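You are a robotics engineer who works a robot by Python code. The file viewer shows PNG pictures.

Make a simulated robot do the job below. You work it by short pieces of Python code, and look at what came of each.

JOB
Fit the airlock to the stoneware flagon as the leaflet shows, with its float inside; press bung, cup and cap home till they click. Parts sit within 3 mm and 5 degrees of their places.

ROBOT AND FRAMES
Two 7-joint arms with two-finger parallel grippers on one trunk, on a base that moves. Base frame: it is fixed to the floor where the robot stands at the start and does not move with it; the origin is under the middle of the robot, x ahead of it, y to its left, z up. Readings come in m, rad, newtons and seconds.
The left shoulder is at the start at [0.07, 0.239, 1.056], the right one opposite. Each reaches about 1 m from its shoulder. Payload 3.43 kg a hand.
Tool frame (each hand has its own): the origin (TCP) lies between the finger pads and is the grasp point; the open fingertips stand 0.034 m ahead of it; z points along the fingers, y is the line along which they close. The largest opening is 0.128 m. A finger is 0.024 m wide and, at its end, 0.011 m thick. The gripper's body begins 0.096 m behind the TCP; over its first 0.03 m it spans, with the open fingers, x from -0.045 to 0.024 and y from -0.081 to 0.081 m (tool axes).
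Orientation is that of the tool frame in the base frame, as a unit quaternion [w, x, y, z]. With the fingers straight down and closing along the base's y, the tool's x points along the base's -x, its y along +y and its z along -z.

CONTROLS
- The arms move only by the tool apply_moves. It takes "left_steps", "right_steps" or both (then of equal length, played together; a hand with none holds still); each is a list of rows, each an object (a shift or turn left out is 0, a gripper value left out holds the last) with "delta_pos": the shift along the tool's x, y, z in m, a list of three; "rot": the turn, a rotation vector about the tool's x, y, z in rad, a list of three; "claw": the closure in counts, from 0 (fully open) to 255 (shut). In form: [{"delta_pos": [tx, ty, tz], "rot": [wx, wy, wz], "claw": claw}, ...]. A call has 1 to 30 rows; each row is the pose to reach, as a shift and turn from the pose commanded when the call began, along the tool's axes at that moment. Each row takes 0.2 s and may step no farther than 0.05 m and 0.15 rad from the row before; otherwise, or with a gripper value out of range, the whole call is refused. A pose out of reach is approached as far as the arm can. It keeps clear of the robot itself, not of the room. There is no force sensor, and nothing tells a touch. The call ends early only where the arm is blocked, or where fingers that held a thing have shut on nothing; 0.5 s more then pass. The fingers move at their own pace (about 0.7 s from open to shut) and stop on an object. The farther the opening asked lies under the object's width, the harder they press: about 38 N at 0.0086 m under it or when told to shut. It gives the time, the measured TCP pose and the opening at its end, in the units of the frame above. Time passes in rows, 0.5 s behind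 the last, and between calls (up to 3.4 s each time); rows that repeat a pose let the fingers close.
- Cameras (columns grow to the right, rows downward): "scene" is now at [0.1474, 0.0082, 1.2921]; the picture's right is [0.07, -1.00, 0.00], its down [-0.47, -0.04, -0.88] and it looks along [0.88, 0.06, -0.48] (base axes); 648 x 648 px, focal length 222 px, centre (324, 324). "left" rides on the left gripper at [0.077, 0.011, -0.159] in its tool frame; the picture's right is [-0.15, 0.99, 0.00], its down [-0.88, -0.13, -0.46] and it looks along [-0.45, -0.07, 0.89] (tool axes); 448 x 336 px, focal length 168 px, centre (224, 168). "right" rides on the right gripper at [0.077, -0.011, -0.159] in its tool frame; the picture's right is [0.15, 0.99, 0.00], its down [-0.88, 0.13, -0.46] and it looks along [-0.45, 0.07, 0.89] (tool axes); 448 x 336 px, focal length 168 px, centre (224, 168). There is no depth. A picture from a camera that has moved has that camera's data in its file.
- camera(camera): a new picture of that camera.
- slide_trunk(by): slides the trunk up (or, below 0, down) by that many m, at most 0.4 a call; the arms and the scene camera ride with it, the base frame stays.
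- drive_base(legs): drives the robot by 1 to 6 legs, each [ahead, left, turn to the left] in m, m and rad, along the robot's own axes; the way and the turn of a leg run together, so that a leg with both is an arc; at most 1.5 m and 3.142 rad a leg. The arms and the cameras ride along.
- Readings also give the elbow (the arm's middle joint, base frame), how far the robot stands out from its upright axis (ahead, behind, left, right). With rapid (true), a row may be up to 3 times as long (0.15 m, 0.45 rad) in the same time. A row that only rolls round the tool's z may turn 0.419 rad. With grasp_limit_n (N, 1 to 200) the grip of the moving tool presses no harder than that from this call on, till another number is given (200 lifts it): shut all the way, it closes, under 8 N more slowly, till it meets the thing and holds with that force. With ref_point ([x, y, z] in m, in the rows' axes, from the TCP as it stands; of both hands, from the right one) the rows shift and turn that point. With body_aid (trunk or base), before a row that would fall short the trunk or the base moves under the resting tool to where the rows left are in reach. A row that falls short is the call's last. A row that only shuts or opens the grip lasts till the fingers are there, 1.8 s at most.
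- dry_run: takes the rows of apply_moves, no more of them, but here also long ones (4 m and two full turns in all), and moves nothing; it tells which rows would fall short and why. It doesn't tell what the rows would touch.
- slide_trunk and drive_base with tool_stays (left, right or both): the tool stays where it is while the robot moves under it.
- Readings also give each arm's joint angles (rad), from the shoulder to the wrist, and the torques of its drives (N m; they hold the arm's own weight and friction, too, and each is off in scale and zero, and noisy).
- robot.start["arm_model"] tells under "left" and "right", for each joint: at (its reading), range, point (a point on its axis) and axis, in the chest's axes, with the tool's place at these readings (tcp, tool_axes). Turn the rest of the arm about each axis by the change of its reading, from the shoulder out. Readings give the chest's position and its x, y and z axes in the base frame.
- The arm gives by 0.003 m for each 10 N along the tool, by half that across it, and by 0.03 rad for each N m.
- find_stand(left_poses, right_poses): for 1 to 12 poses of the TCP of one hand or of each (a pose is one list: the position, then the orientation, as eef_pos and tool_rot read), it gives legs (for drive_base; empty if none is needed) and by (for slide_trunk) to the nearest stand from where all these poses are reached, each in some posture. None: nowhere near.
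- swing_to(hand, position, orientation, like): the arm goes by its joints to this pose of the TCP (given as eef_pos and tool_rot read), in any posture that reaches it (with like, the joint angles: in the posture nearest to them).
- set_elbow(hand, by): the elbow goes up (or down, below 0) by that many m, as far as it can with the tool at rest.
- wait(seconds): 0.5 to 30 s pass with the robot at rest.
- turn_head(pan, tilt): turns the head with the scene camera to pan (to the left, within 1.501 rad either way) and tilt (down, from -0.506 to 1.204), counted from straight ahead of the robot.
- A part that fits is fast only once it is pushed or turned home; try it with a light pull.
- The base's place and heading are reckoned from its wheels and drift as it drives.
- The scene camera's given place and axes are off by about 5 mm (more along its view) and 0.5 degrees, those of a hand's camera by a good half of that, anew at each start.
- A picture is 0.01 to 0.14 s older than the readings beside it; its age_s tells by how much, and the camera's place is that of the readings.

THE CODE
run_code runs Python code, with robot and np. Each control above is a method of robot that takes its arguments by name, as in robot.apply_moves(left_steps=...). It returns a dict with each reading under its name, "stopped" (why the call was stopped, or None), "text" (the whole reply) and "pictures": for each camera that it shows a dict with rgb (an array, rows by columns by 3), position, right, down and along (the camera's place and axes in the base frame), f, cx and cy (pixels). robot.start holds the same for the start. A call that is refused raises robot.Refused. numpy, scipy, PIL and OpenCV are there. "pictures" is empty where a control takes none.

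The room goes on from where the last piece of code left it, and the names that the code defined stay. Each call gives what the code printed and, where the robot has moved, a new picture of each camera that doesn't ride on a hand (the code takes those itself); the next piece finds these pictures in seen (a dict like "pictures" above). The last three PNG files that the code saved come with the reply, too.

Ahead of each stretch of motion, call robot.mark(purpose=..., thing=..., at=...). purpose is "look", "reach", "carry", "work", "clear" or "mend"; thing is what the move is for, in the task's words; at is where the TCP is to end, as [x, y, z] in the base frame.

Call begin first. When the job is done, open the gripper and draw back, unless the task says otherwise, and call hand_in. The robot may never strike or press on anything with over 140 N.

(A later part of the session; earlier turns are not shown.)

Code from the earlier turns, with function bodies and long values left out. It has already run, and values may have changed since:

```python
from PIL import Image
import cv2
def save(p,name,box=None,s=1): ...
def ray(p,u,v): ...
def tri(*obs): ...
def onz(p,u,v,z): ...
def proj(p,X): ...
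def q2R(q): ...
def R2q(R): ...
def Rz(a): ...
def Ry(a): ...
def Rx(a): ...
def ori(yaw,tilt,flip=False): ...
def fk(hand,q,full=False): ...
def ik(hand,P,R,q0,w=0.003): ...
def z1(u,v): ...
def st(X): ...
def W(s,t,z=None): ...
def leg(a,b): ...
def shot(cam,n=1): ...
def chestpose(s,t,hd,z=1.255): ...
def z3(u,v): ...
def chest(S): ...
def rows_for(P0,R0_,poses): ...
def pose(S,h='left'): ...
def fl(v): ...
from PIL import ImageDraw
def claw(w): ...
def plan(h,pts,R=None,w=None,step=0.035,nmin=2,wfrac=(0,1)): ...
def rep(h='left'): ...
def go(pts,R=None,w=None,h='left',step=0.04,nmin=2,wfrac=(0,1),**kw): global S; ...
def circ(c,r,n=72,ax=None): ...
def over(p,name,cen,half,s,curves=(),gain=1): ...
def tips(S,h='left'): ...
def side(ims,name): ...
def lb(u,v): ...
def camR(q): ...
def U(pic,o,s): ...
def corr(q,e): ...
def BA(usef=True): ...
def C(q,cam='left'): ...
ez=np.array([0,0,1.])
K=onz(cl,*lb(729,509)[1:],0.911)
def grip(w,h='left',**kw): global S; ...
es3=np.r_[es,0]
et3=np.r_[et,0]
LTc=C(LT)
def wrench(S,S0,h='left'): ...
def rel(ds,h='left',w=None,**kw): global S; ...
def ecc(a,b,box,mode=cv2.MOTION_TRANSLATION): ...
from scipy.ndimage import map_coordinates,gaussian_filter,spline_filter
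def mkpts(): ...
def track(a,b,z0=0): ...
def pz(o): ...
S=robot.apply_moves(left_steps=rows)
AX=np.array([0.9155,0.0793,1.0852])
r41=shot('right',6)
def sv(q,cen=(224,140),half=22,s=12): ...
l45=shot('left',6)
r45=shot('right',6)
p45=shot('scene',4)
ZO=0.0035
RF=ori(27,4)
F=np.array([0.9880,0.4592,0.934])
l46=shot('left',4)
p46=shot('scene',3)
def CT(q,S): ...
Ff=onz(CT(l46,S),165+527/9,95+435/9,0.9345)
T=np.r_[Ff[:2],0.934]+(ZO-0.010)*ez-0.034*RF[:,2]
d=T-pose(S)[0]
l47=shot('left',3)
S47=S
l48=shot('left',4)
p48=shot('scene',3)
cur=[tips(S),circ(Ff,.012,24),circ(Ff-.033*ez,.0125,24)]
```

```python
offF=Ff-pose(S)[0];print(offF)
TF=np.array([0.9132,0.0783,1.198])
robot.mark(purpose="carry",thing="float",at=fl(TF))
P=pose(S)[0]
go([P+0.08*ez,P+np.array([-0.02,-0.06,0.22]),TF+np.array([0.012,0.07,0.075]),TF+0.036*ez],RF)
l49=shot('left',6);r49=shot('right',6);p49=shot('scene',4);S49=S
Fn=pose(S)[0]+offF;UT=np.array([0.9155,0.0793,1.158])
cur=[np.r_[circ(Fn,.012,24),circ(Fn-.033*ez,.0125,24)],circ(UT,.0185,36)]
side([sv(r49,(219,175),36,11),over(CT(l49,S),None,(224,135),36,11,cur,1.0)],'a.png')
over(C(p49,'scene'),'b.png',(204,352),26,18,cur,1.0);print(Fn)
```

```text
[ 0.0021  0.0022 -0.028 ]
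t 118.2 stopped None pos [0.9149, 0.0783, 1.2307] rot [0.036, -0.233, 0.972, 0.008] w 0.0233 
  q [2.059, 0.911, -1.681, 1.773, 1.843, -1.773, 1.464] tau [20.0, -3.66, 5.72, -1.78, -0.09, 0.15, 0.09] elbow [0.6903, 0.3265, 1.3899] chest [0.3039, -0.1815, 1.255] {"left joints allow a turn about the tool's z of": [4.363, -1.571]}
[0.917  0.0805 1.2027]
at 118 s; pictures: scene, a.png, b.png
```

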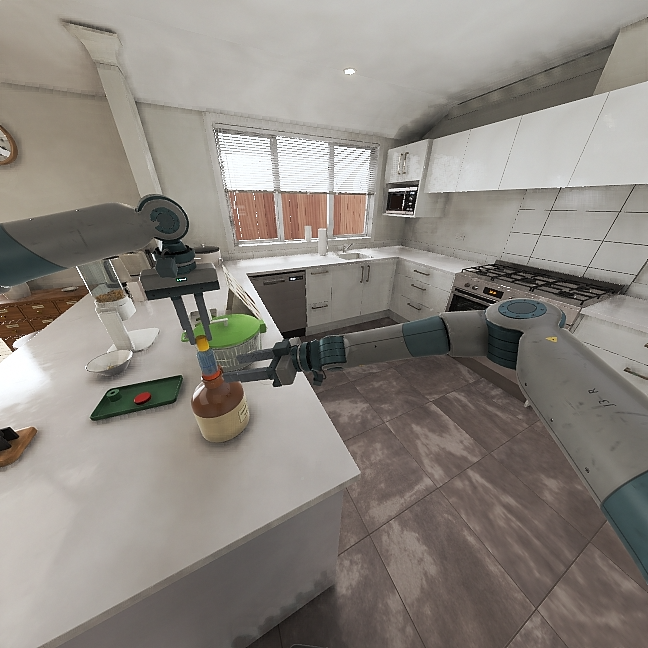

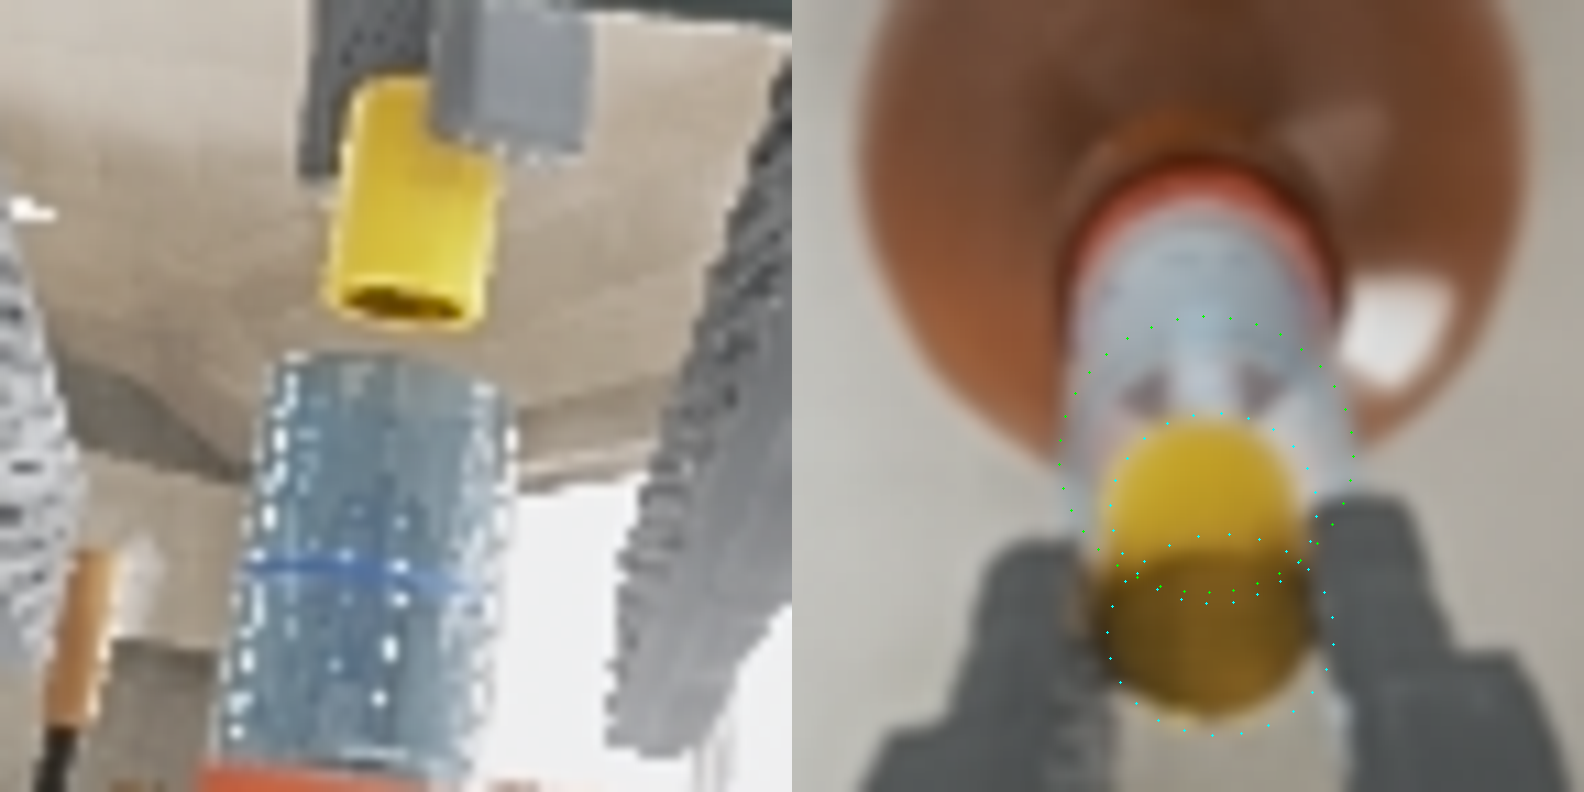

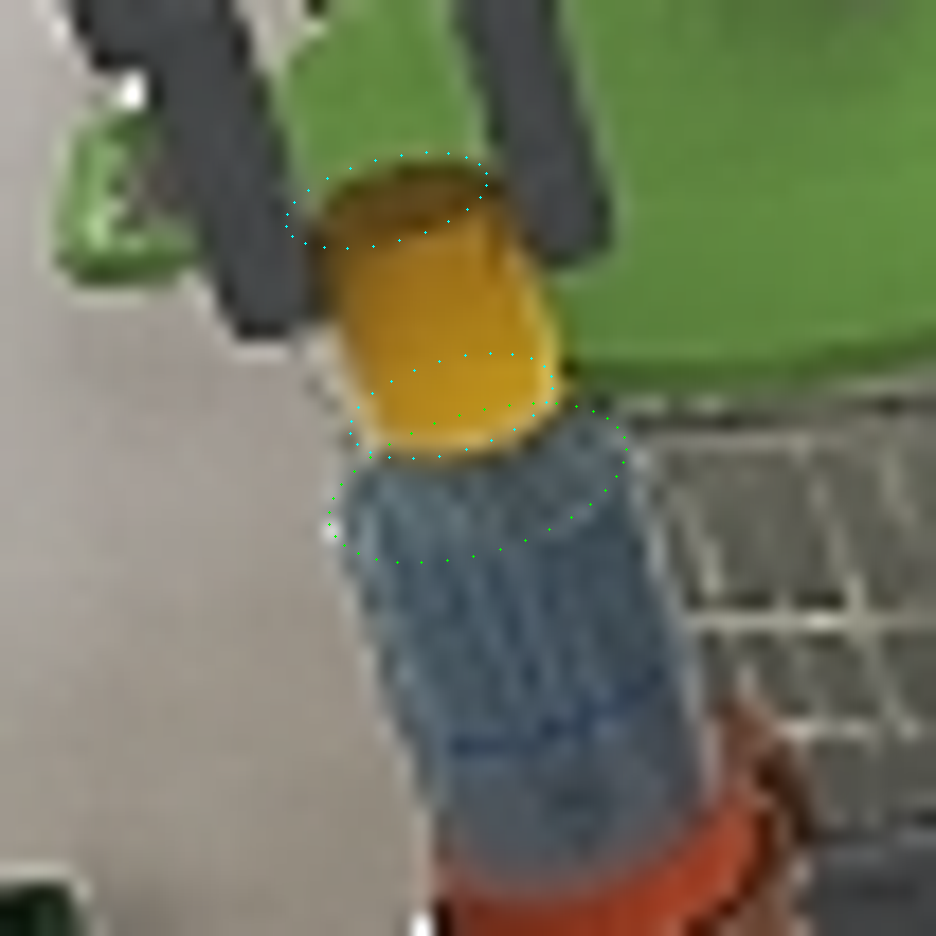

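```python
c=-0.0007*es3+0.0005*et3
rel([c*0.6-0.005*ez,c-0.013*ez,c-0.021*ez,c-0.026*ez,c-0.0285*ez])
r50=shot('right',6);l50=shot('left',4);S50=S;print(wrench(S,S49))
side([sv(r50,(221,160),36,11),over(CT(l50,S),None,(224,140),36,11,[],1.0)],'a.png')
```

```text
t 119.5 stopped None pos [0.9121, 0.0769, 1.2026] rot [0.036, -0.233, 0.972, 0.009] w 0.0233 
  q [2.018, 0.929, -1.688, 1.817, 1.81, -1.735, 1.484] tau [19.98, -3.2, 5.49, -1.96, -0.14, 0.13, 0.06] elbow [0.6904, 0.3369, 1.374] chest [0.3039, -0.1813, 1.255] {"left joints allow a turn about the tool's z of": [4.538, -1.571]}
[ 0.2  0.4 -0.3]
at 120 s; pictures: scene, a.png
```

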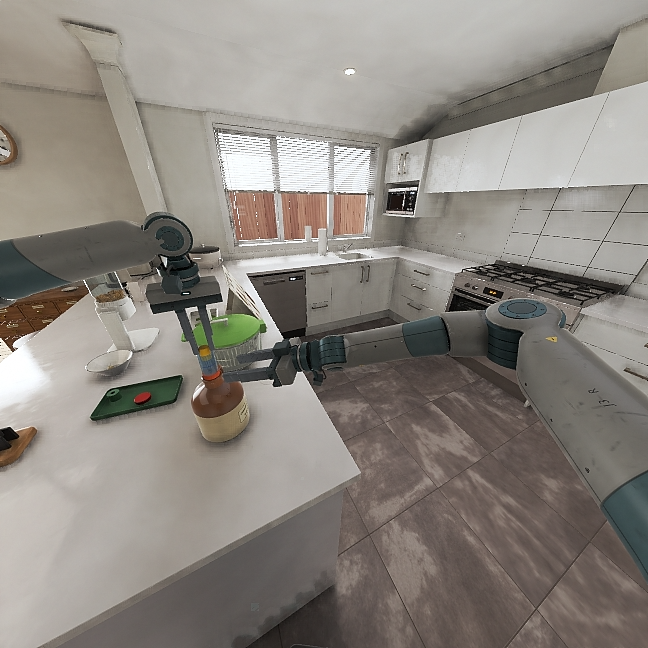

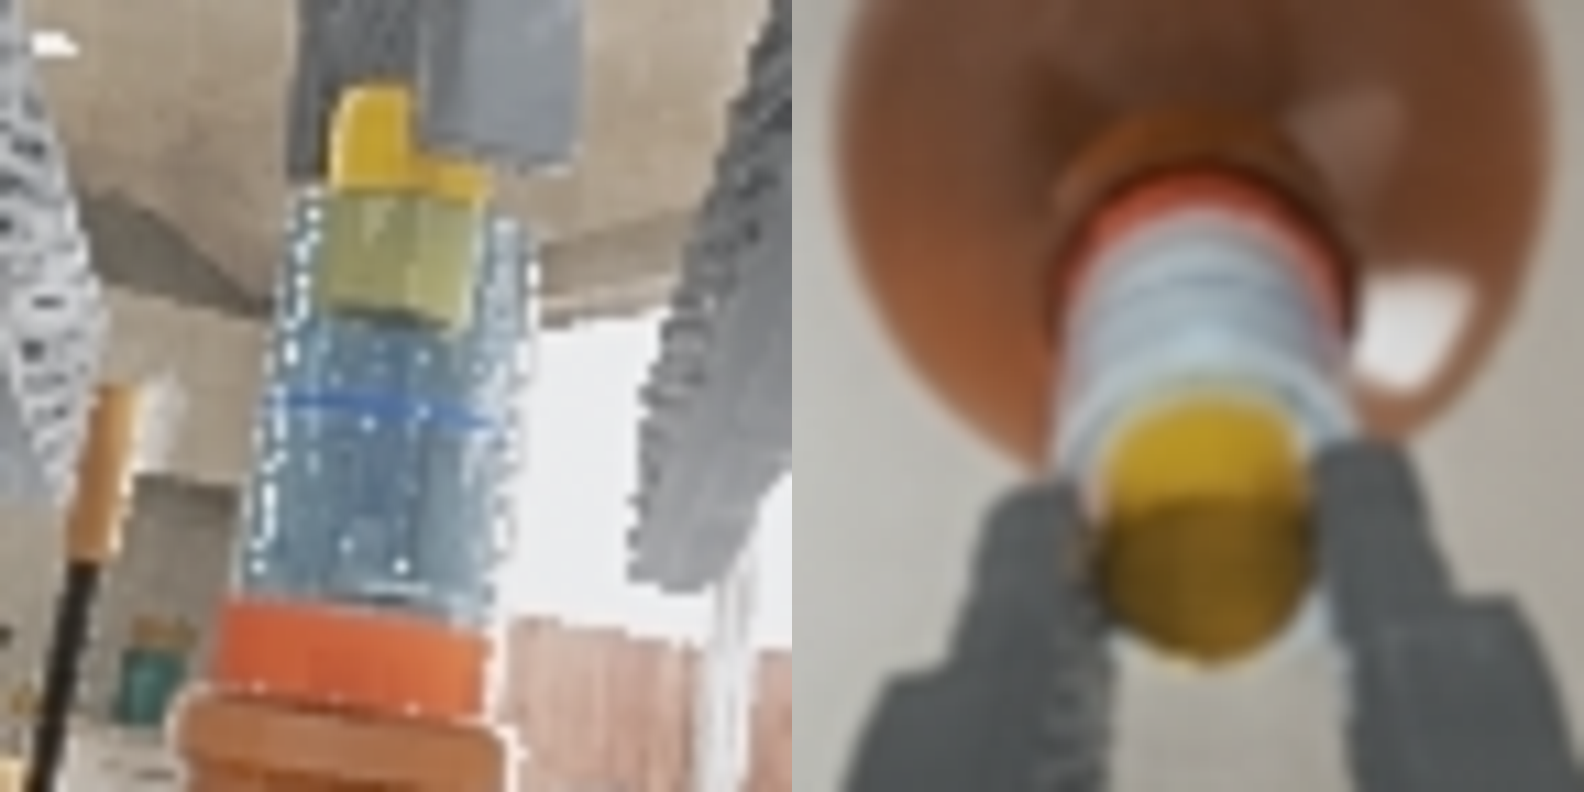

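```python
c=np.array([0.0007,0,-0.003])
rel([c*0.7,c,c,c,c],w=[None,None,None,0.027,0.032])
robot.mark(purpose="clear",thing="float",at=[0.914,0.081,1.23])
rel([[0,0,0.008],[0.001,0.001,0.022],[0.002,0.004,0.03]],w=[0.04,0.05,0.058])
r51=shot('right',6);l51=shot('left',6);p51=shot('scene',4);S51=S
side([sv(r51,(222,152),30,13),over(CT(l51,S),None,(222,135),30,13,[],1.0)],'a.png')
```

```text
t 120.8 stopped None pos [0.914, 0.0781, 1.1994] rot [0.035, -0.233, 0.972, 0.008] w 0.0321 
  q [2.012, 0.93, -1.688, 1.815, 1.806, -1.73, 1.48] tau [20.35, -3.95, 5.36, -1.66, -0.1, 0.07, 0.11] elbow [0.6947, 0.3344, 1.3728] chest [0.3039, -0.1814, 1.255] {"left joints allow a turn about the tool's z of": [4.538, -1.571]}
t 121.9 stopped None pos [0.9151, 0.0813, 1.2293] rot [0.034, -0.232, 0.972, 0.008] w 0.0579 
  q [2.065, 0.915, -1.689, 1.765, 1.845, -1.77, 1.45] tau [20.79, -3.37, 5.7, -1.71, -0.01, 0.01, 0.07] elbow [0.6901, 0.3298, 1.3871] chest [0.3039, -0.1813, 1.2549] {"left joints allow a turn about the tool's z of": [4.363, -1.571]}
at 122 s; pictures: scene, a.png
```

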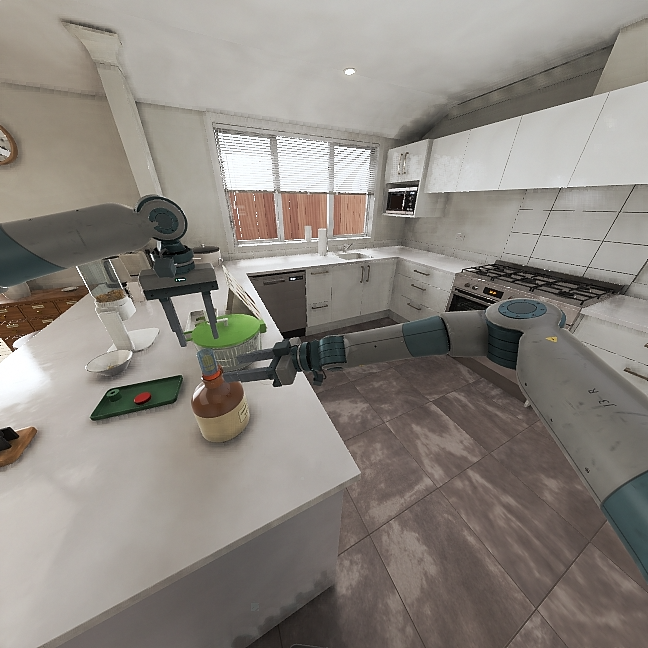

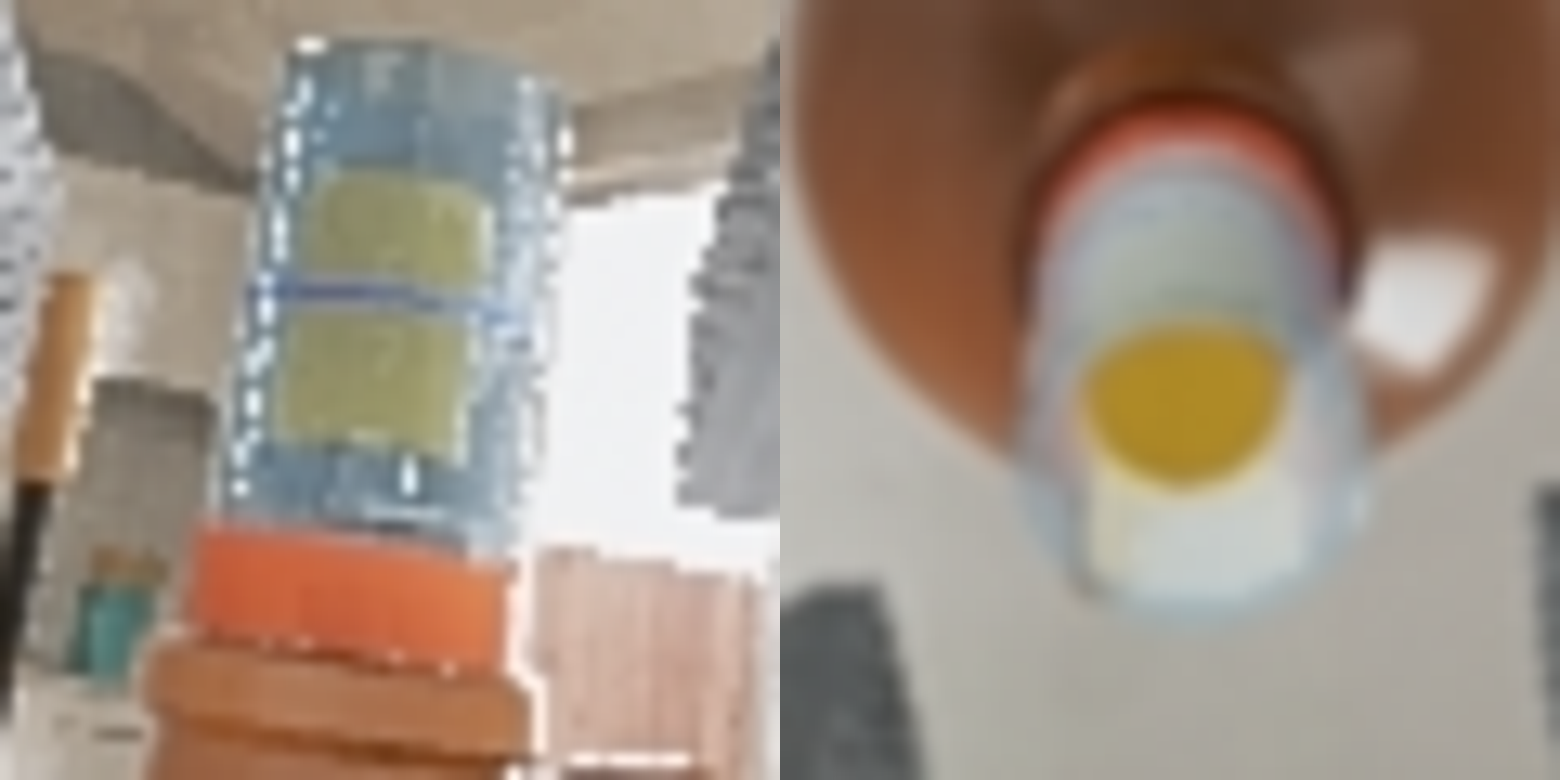

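```python
RK=ori(27,3);K=np.array([1.0165,0.3865,0.911])
T=np.r_[K[:2]-0.031*RK[:2,2],0.9445]
robot.mark(purpose="reach",thing="cap",at=fl(T))
go([[0.945,0.19,1.225],T+np.array([-0.005,-0.015,0.10]),T+0.03*ez],RK,w=0.066,grasp_limit_n=200)
l52=shot('left',4);p52=shot('scene',3);S52=S
cur=[tips(S),circ(K,.023,36),circ(K-.009*ez,.023,36)]
side([over(CT(l52,S),None,(226,145),40,10,cur,1.2),over(C(p52,'scene'),None,(140,392),27,15,cur,1.2)],'a.png')
```

```text
t 125.4 stopped None pos [1.014, 0.3879, 0.9772] rot [0.028, -0.235, 0.972, 0.009] w 0.0642 
  q [1.637, 1.11, -1.813, 1.108, 1.641, -1.37, 0.597] tau [20.8, 0.46, 5.02, -0.58, -0.1, 0.17, 0.09] elbow [0.6631, 0.3846, 1.2631] chest [0.3026, -0.1819, 1.2562] {"left joints allow a turn about the tool's z of": [3.491, -2.443]}
at 125 s; pictures: scene, a.png
```

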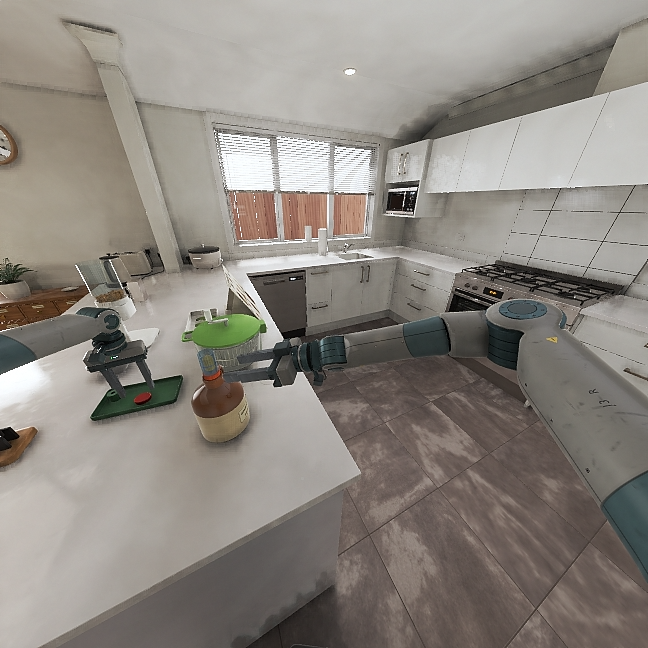

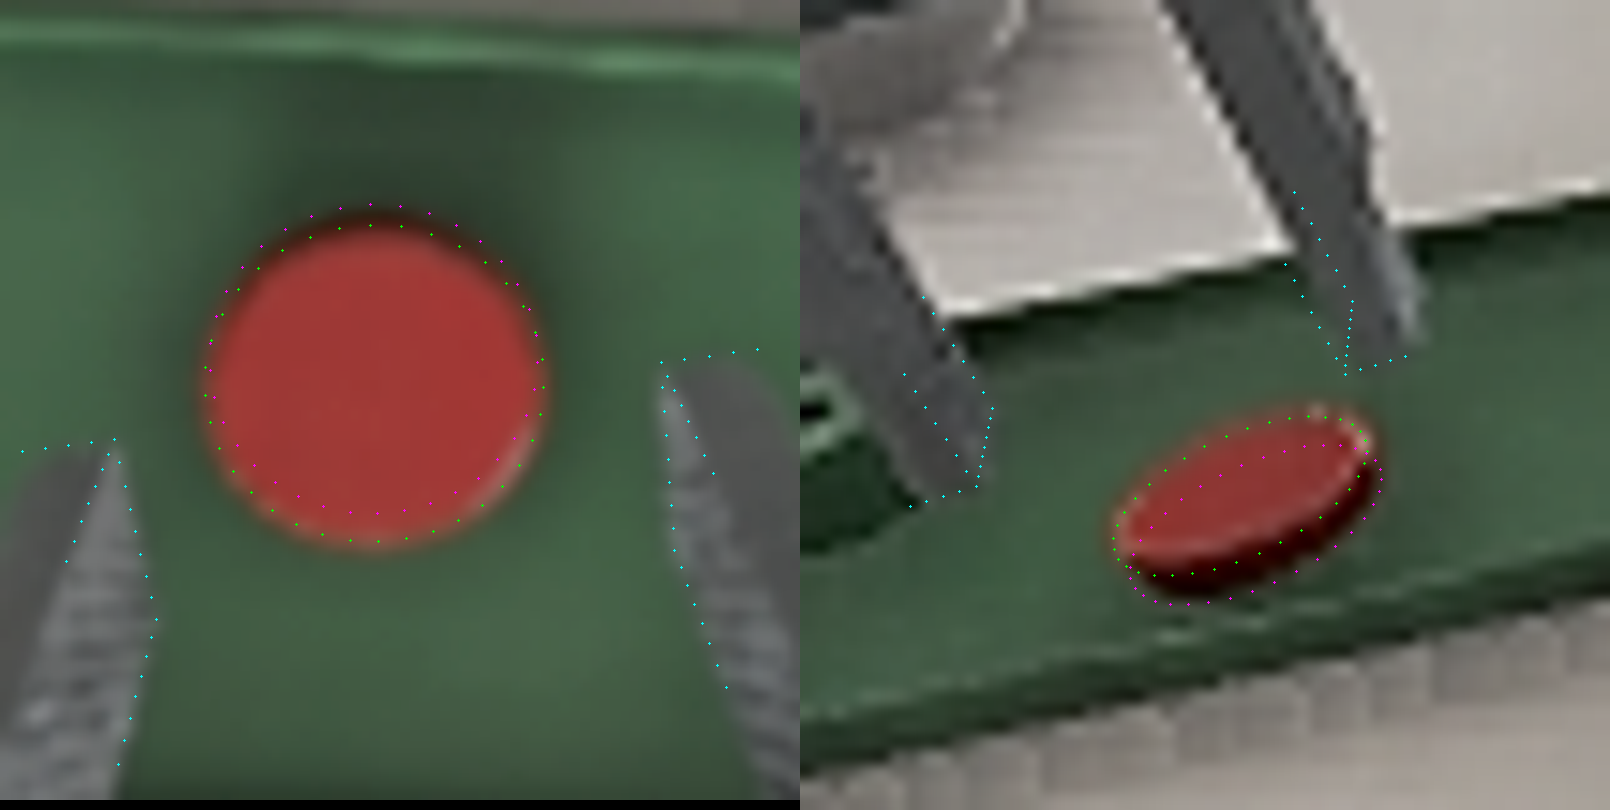

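```python
Kk=onz(CT(l52,S),186+37.5,105+39.6,0.914);print(Kk)
T=np.r_[Kk[:2]-0.031*RK[:2,2],0.9445];d=T-pose(S)[0];print(d)
rel([np.r_[d[:2]*min(1,2*f),d[2]*f] for f in (0.25,0.6,0.85,0.96,1)])
l53=shot('left',3);p53=shot('scene',3);S53=S;f_=wrench(S,S52);print(f_)
if f_[2]>-5: grip(0.0)
l54=shot('left',4);p54=shot('scene',3);S54=S
cur=[tips(S),circ(Kk,.023,36),circ(Kk-.009*ez,.023,36)]
side([over(CT(l53,S53),None,(226,152),32,9,cur[1:],1.2),over(CT(l54,S),None,(226,152),32,9,cur,1.2),over(C(p54,'scene'),None,(142,396),18,15,cur,1.2)],'a.png')
```

```text
[1.0159 0.3863 0.914 ]
[ 0.0005 -0.0023 -0.0327]
t 126.8 stopped None pos [1.0144, 0.3851, 0.9438] rot [0.028, -0.235, 0.972, 0.009] w 0.0642 
  q [1.573, 1.098, -1.806, 1.094, 1.642, -1.312, 0.599] tau [19.98, 1.27, 4.89, -1.18, 0.02, 0.16, 0.03] elbow [0.6655, 0.3811, 1.2475] chest [0.3027, -0.1819, 1.2562] {"left joints allow a turn about the tool's z of": [3.491, -2.443]}
[-0.2  0.4 -0.8]
t 127.7 stopped None pos [1.0141, 0.3852, 0.9443] rot [0.026, -0.235, 0.972, 0.007] w 0.0438 
  q [1.573, 1.098, -1.805, 1.091, 1.644, -1.316, 0.595] tau [20.65, 1.27, 4.83, -0.91, 0.0, 0.07, 0.06] elbow [0.6655, 0.3811, 1.2475] chest [0.3027, -0.1819, 1.2562] {"left joints allow a turn about the tool's z of": [3.491, -2.443]}
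at 128 s; pictures: scene, a.png
```

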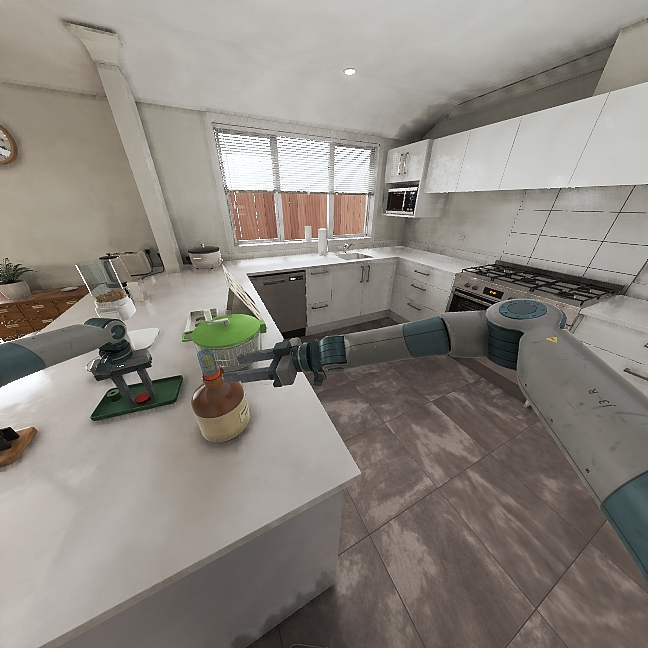

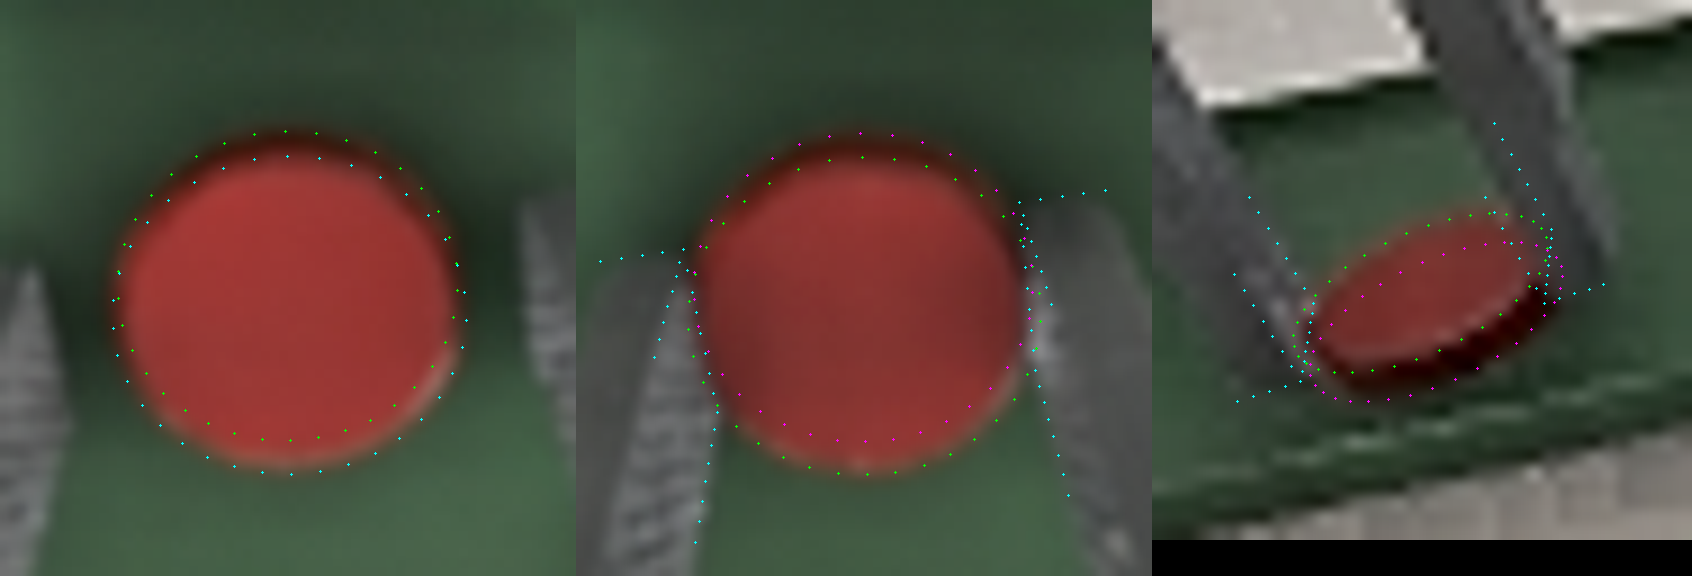

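```python
offK=Kk-pose(S)[0];print(offK)
TK=np.array([0.9137,0.0783,1.193])
robot.mark(purpose="carry",thing="cap",at=fl(TK))
P=pose(S)[0]
go([P+0.08*ez,P+np.array([-0.02,-0.05,0.23]),TK+np.array([0.015,0.065,0.07]),TK+0.024*ez],RK)
l55=shot('left',6);r55=shot('right',6);p55=shot('scene',4);S55=S
Kn=pose(S)[0]+offK;print(Kn)
cur=[np.r_[circ(Kn,.0225,36),circ(Kn-.009*ez,.0225,36)],circ(UT+0.002*ez,.0185,36),np.r_[circ(np.r_[UT[:2],1.088],.02,36)]]
side([sv(r55,(220,165),33,12),over(CT(l55,S),None,(224,137),36,11,cur,1.0)],'a.png')
over(C(p55,'scene'),'b.png',(204,355),26,18,cur,1.0)
```

```text
[ 0.0018  0.0011 -0.0303]
t 131.8 stopped None pos [0.9153, 0.0767, 1.2157] rot [0.026, -0.235, 0.972, 0.008] w 0.0438 
  q [2.04, 0.915, -1.695, 1.778, 1.843, -1.751, 1.47] tau [20.26, -3.74, 5.8, -2.11, 0.08, 0.15, 0.03] elbow [0.6929, 0.3324, 1.38] chest [0.3021, -0.1816, 1.2559] {"left joints allow a turn about the tool's z of": [4.363, -1.571]}
[0.9171 0.0778 1.1854]
at 132 s; pictures: scene, a.png, b.png
```

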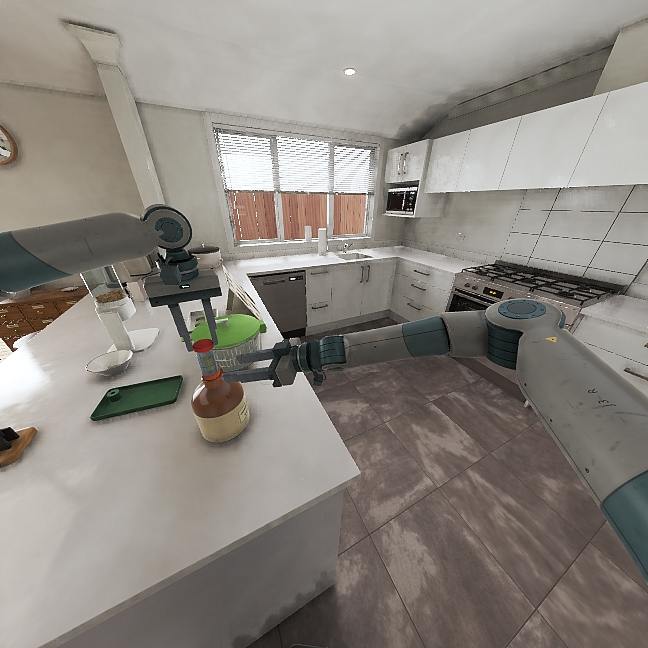

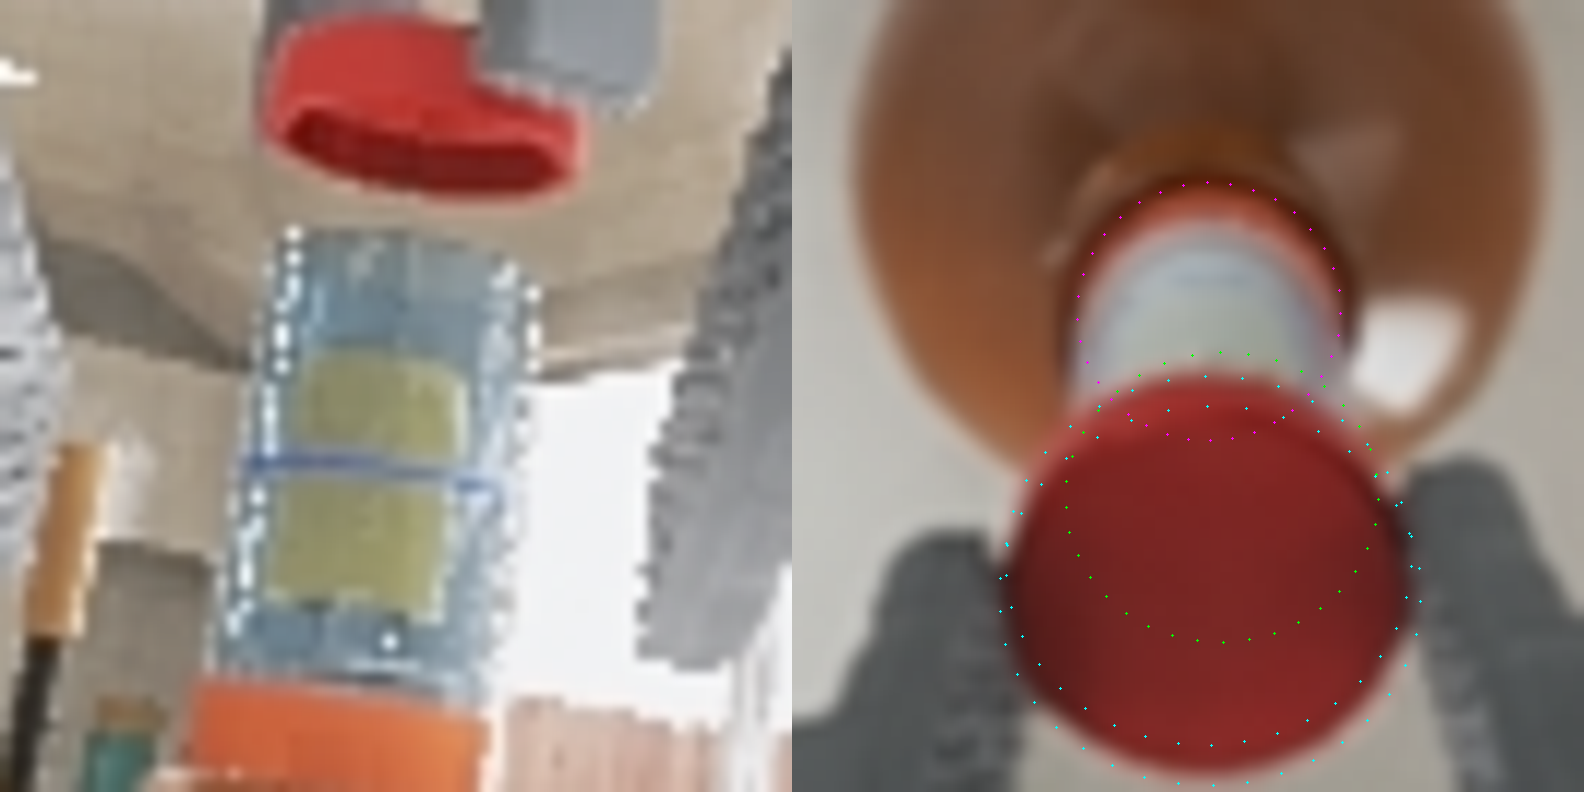

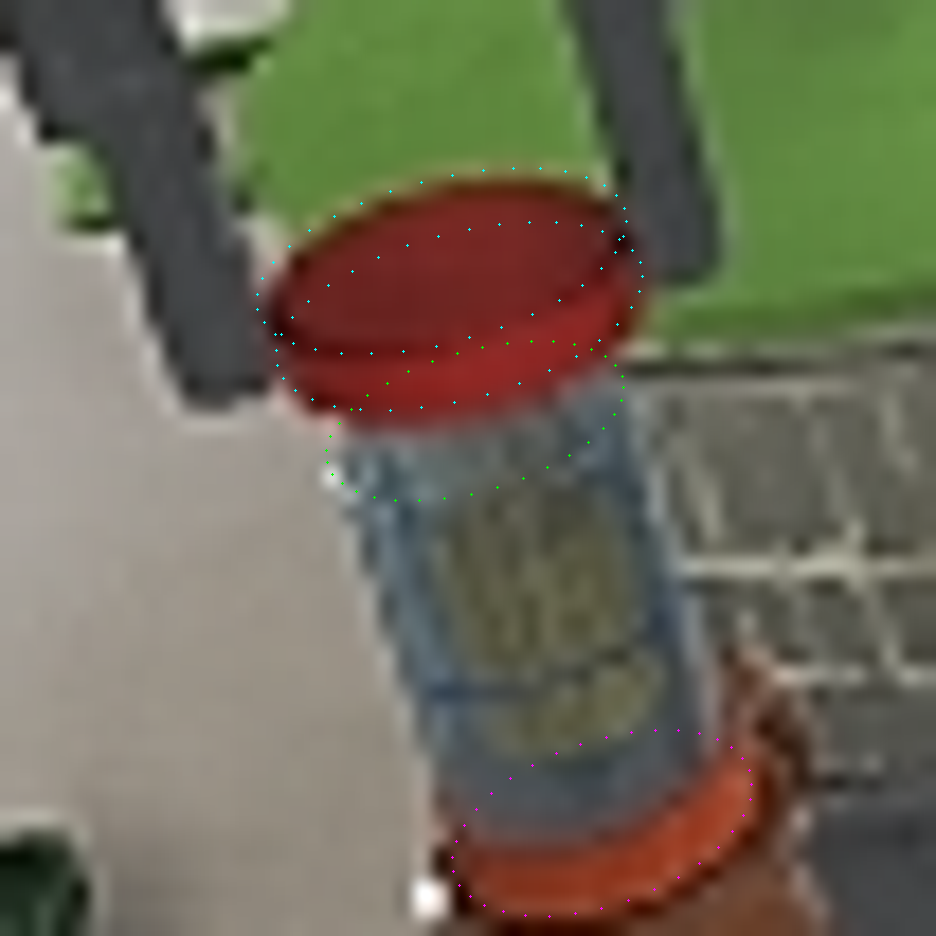

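```python
def rect(cq,z0,z1,hw=0.035,res=0.0001):
    v=AX-cq['position'];v[2]=0;v/=np.linalg.norm(v);rt=np.cross(v,ez)
    xs=np.arange(-hw,hw,res);zs=np.arange(z1,z0,-res)
    X=np.r_[AX[:2],0]+xs[None,:,None]*rt+zs[:,None,None]*ez
    uv=(proj(cq,X)-0.5).astype(np.float32)
    return cv2.remap(cq['rgb'],uv[...,0],uv[...,1],cv2.INTER_CUBIC),xs,zs,rt
def symc(cq,za,zb,r0,r1,feat):
    im,xs,zs,rt=rect(cq,za,zb,r1+0.008,0.0002);a=feat(im.astype(float)).mean(0);g=np.gradient(gaussian_filter(a,2));o=[]
    for sg in(-1,1):
        m=(sg*xs>r0)&(sg*xs<r1);gg=np.abs(g)*m;gg=np.clip(gg-0.6*gg.max(),0,None);o.append((gg*xs).sum()/gg.sum())
    return round(500*(o[0]+o[1]),2),round(1000*(o[1]-o[0]),1)
red=lambda a:(a[...,0]-a[...,1]);blue=lambda a:(a[...,2]-a[...,0]);lum=lambda a:a.mean(-1);grn=lambda a:a[...,1]
cr=C(r55,'right');cl=C(l55);cs=C(p55,'scene')
ims=[]
for cq in (cr,cl,cs):
    im,xs,zs,rt=rect(cq,1.07,1.21,0.035,0.000135);print(rt);I=Image.fromarray(im);d=ImageDraw.Draw(I)
    for x in (-.02,0,.02): d.line([(x+.035)/.000135,0,(x+.035)/.000135,I.height],fill='lime')
    ims.append(I)
side(ims,'a.png')
print('R neck',symc(cr,1.066,1.076,.017,.028,red),'bung',symc(cr,1.094,1.101,.015,.025,red),'cup',symc(cr,1.148,1.158,.014,.023,blue),'cap',symc(cr,1.178,1.184,.017,.028,red))
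print('L body',symc(cl,0.99,1.02,.055,.075,lum),'cap',symc(cl,1.150,1.160,.012,.028,red),symc(cl,1.205,1.215,.012,.028,red),'cup',symc(cl,1.105,1.12,.012,.024,blue))
print('S bung',symc(cs,1.09,1.097,.015,.025,red),'cup',symc(cs,1.12,1.155,.014,.023,blue),'cap',symc(cs,1.172,1.177,.015,.028,red))
```

```text
[ 0.991  -0.1336  0.    ]
[ 0.3894 -0.9211  0.    ]
[ 0.5045 -0.8634  0.    ]
R neck (np.float64(-1.34), np.float64(43.7)) bung (np.float64(-1.6), np.float64(38.4)) cup (np.float64(-1.18), np.float64(36.4)) cap (np.float64(-1.31), np.float64(44.5))
L body (np.float64(-0.03), np.float64(130.7)) cap (np.float64(1.79), np.float64(44.6)) (np.float64(0.51), np.float64(26.8)) cup (np.float64(4.03), np.float64(32.8))
S bung (np.float64(-1.79), np.float64(35.7)) cup (np.float64(0.57), np.float64(36.9)) cap (np.float64(1.87), np.float64(43.9))
at 132 s; pictures: a.png
```

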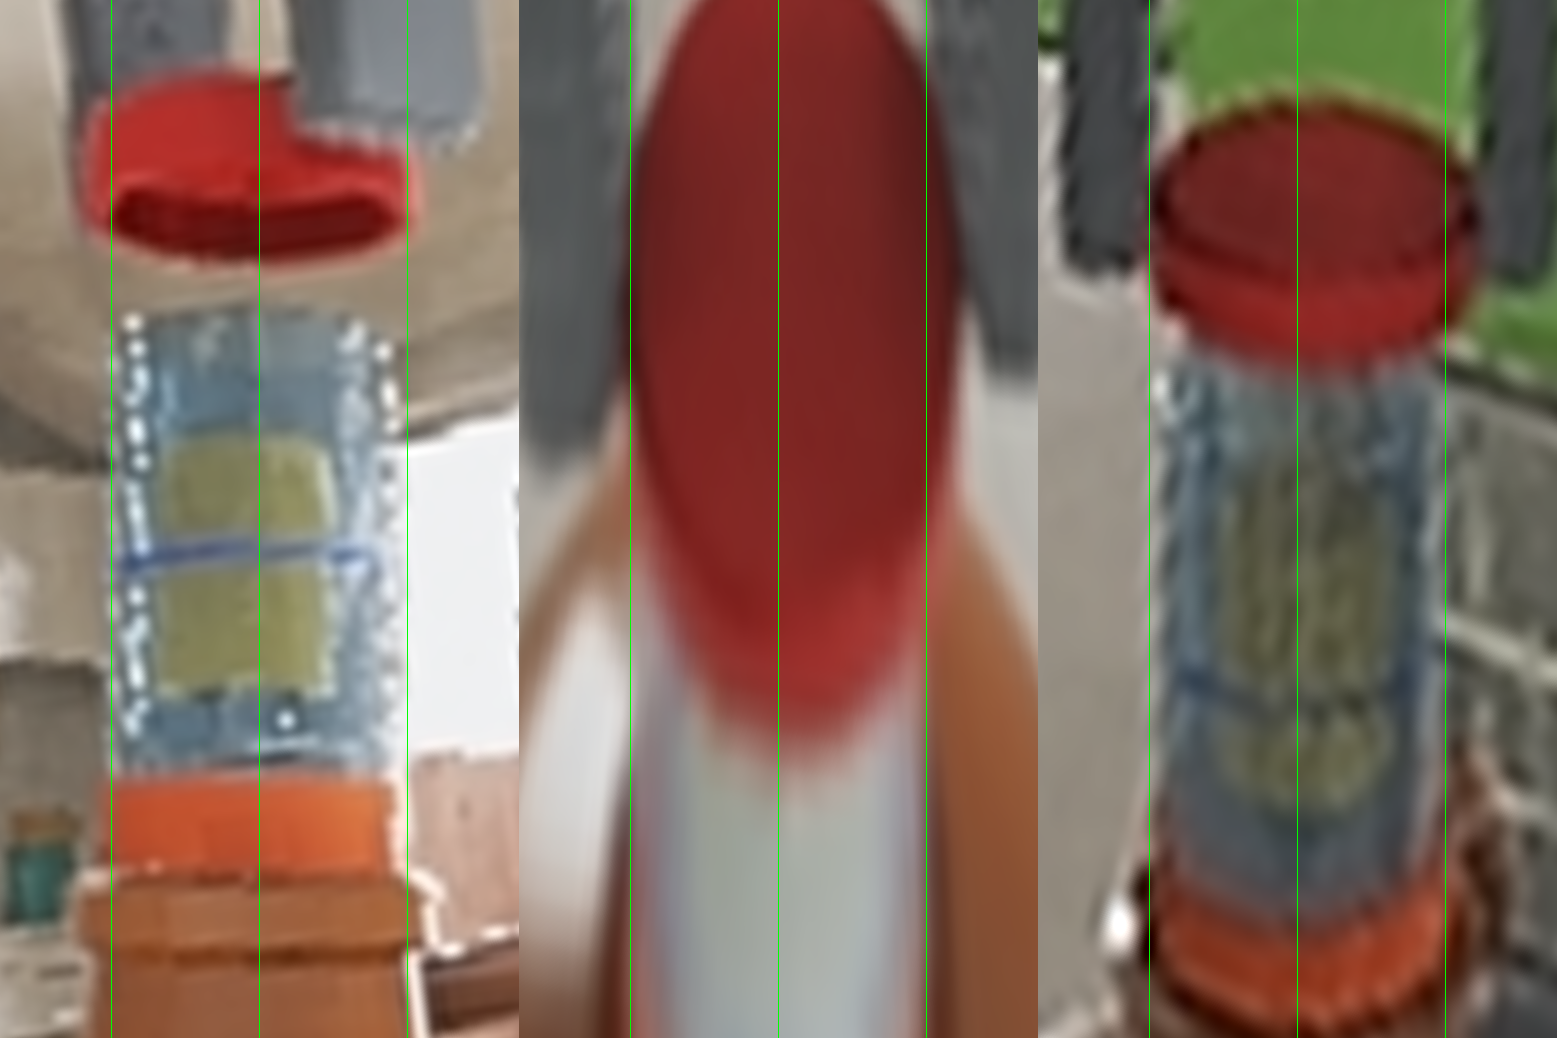

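```python
c=np.array([0.00025,0.0019,0])
rel([c*0.5-0.004*ez,c-0.009*ez,c-0.013*ez])
l56=shot('left',6);r56=shot('right',6);p56=shot('scene',4);S56=S;print(wrench(S,S55))
def three(r_,l_,p_,name='a.png',z0=1.07,z1=1.2):
    ims=[]
    for cq in (C(r_,'right'),C(l_),C(p_,'scene')):
        im,xs,zs,rt=rect(cq,z0,z1,0.035,0.000135);I=Image.fromarray(im);d=ImageDraw.Draw(I)
        for x in (-.02,0,.02): d.line([(x+.035)/.000135,0,(x+.035)/.000135,I.height],fill='lime')
        ims.append(I)
    side(ims,name)
three(r56,l56,p56)
cr=C(r56,'right');cl=C(l56);cs=C(p56,'scene')
print('R neck',symc(cr,1.066,1.076,.017,.028,red),'bung',symc(cr,1.094,1.101,.015,.025,red),'cup',symc(cr,1.148,1.156,.014,.023,blue),'cap',symc(cr,1.166,1.171,.017,.028,red))
print('L body',symc(cl,0.99,1.02,.055,.075,lum),'cap',symc(cl,1.137,1.147,.012,.028,red))
print('S cup',symc(cs,1.12,1.148,.014,.023,blue),'cap',symc(cs,1.160,1.165,.015,.028,red))
```

```text
t 132.8 stopped None pos [0.9141, 0.0783, 1.2025] rot [0.026, -0.235, 0.972, 0.008] w 0.0438 
  q [2.021, 0.925, -1.698, 1.792, 1.826, -1.733, 1.471] tau [20.14, -3.23, 5.72, -1.86, -0.1, 0.15, 0.07] elbow [0.6933, 0.3343, 1.3771] chest [0.3021, -0.1815, 1.2559] {"left joints allow a turn about the tool's z of": [4.363, -1.571]}
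[ 0.3  0.4 -0.4]
R neck (np.float64(-1.33), np.float64(43.3)) bung (np.float64(-1.7), np.float64(38.3)) cup (np.float64(-1.19), np.float64(36.7)) cap (np.float64(-1.04), np.float64(44.2))
L body (np.float64(0.04), np.float64(130.9)) cap (np.float64(-0.29), np.float64(46.3))
S cup (np.float64(0.48), np.float64(36.8)) cap (np.float64(0.77), np.float64(43.7))
at 133 s; pictures: scene, a.png
```

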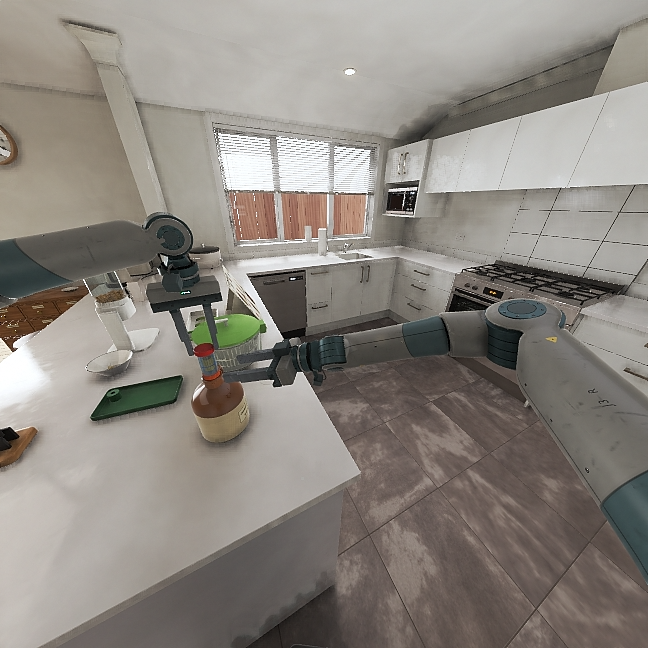

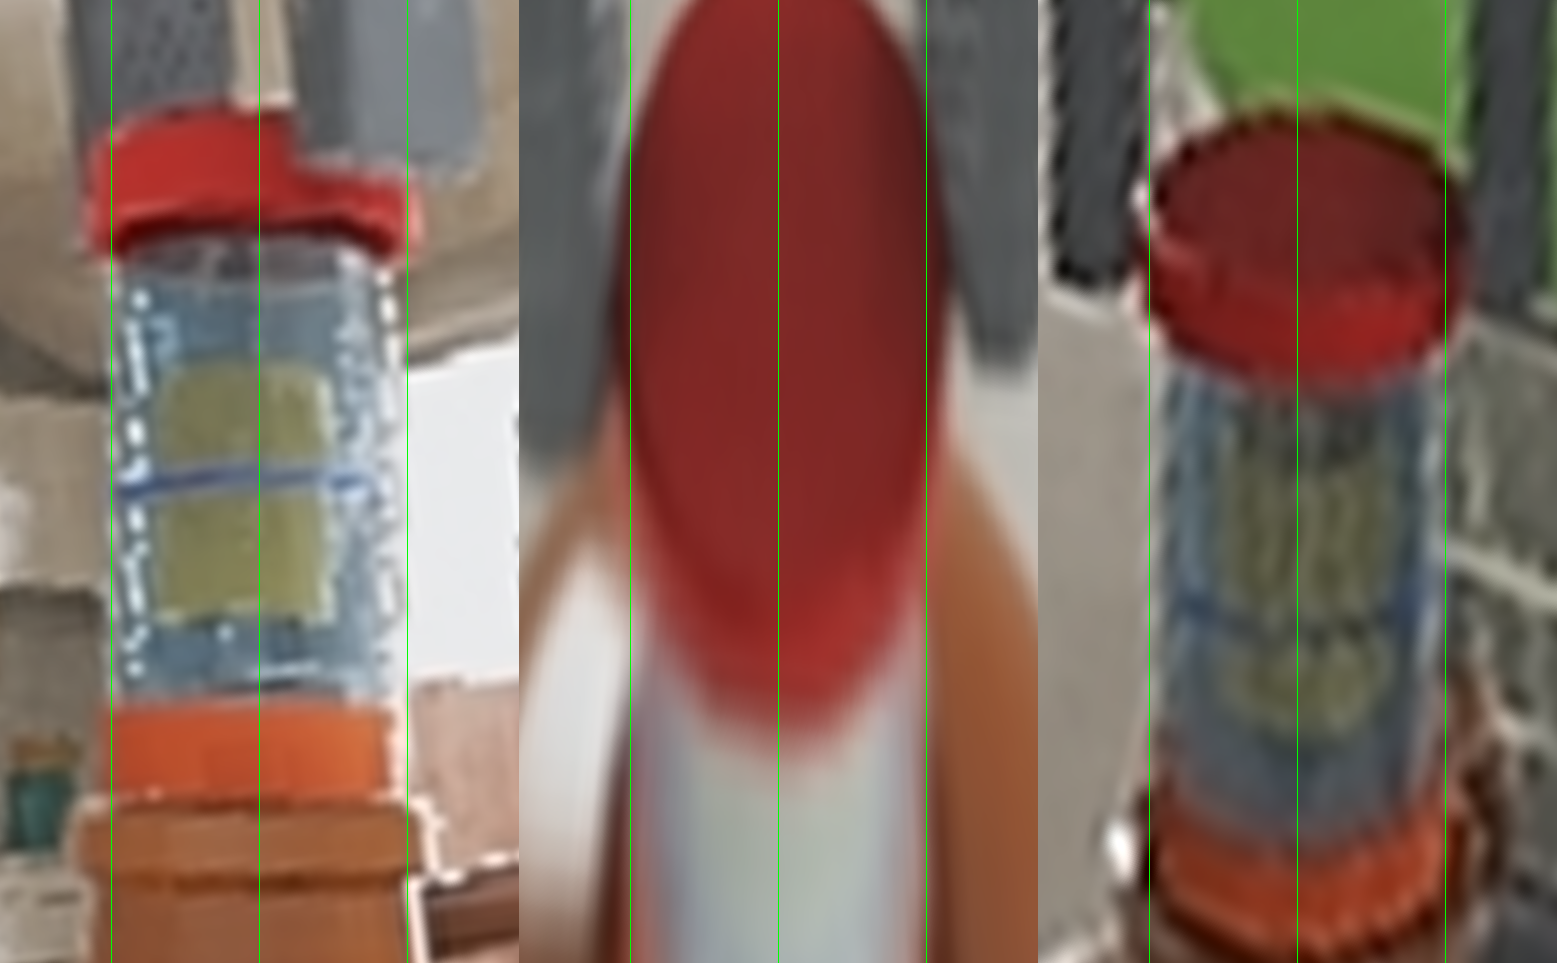

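```python
robot.mark(purpose="work",thing="cap",at=[0.914,0.0783,1.19])
rel([-0.003,-0.0065,-0.010,-0.0125])
l57=shot('left',6);r57=shot('right',6);p57=shot('scene',4);S57=S;print(wrench(S,S56))
three(r57,l57,p57)
def edgez(q,xa,xb,za,zb,feat):
    im,xs,zs,rt=rect(C(q,'right'),za,zb,0.03,0.0001);a=feat(im.astype(float))[:,(xs>xa)&(xs<xb)].mean(1);g=np.abs(np.gradient(gaussian_filter(a,3)));g=np.clip(g-.4*g.max(),0,None)
    return round(1000*(g*zs).sum()/g.sum(),2)
def levels(q):
    a=dict(lip=edgez(q,-.016,.012,1.078,1.0835,lum),bungtop=edgez(q,-.016,.012,1.100,1.111,red),capbot=edgez(q,-.016,.012,1.150,1.166,red),captop=edgez(q,-.016,0.002,1.166,1.183,red))
    return a,round(a['bungtop']-a['lip'],2),round(a['capbot']-a['bungtop'],2),round(a['captop']-a['bungtop'],2)
print(levels(r57));print(levels(r41)[:2],levels(r45)[:2],levels(r51)[:2])
```

```text
t 133.8 stopped None pos [0.9146, 0.0794, 1.193] rot [0.028, -0.235, 0.972, 0.006] w 0.0438 
  q [2.004, 0.932, -1.7, 1.806, 1.812, -1.717, 1.475] tau [18.02, -3.11, 4.91, -1.14, 0.07, 0.21, 0.07] elbow [0.6939, 0.3367, 1.3703] chest [0.3026, -0.1828, 1.2556] {"left joints allow a turn about the tool's z of": [4.363, -1.571]}
[-0.5 -0.6 -3.3]
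({'lip': np.float64(1081.54), 'bungtop': np.float64(1105.53), 'capbot': np.float64(1161.08), 'captop': np.float64(1173.99)}, np.float64(23.99), np.float64(55.55), np.float64(68.46))
({'lip': np.float64(1081.16), 'bungtop': np.float64(1106.6), 'capbot': np.float64(1161.52), 'captop': np.float64(1168.89)}, np.float64(25.44)) ({'lip': np.float64(1081.26), 'bungtop': np.float64(1105.41), 'capbot': np.float64(1162.43), 'captop': np.float64(1170.5)}, np.float64(24.15)) ({'lip': np.float64(1081.21), 'bungtop': np.float64(1105.3), 'capbot': np.float64(1155.52), 'captop': np.float64(1168.25)}, np.float64(24.09))
at 134 s; pictures: scene, a.png
```

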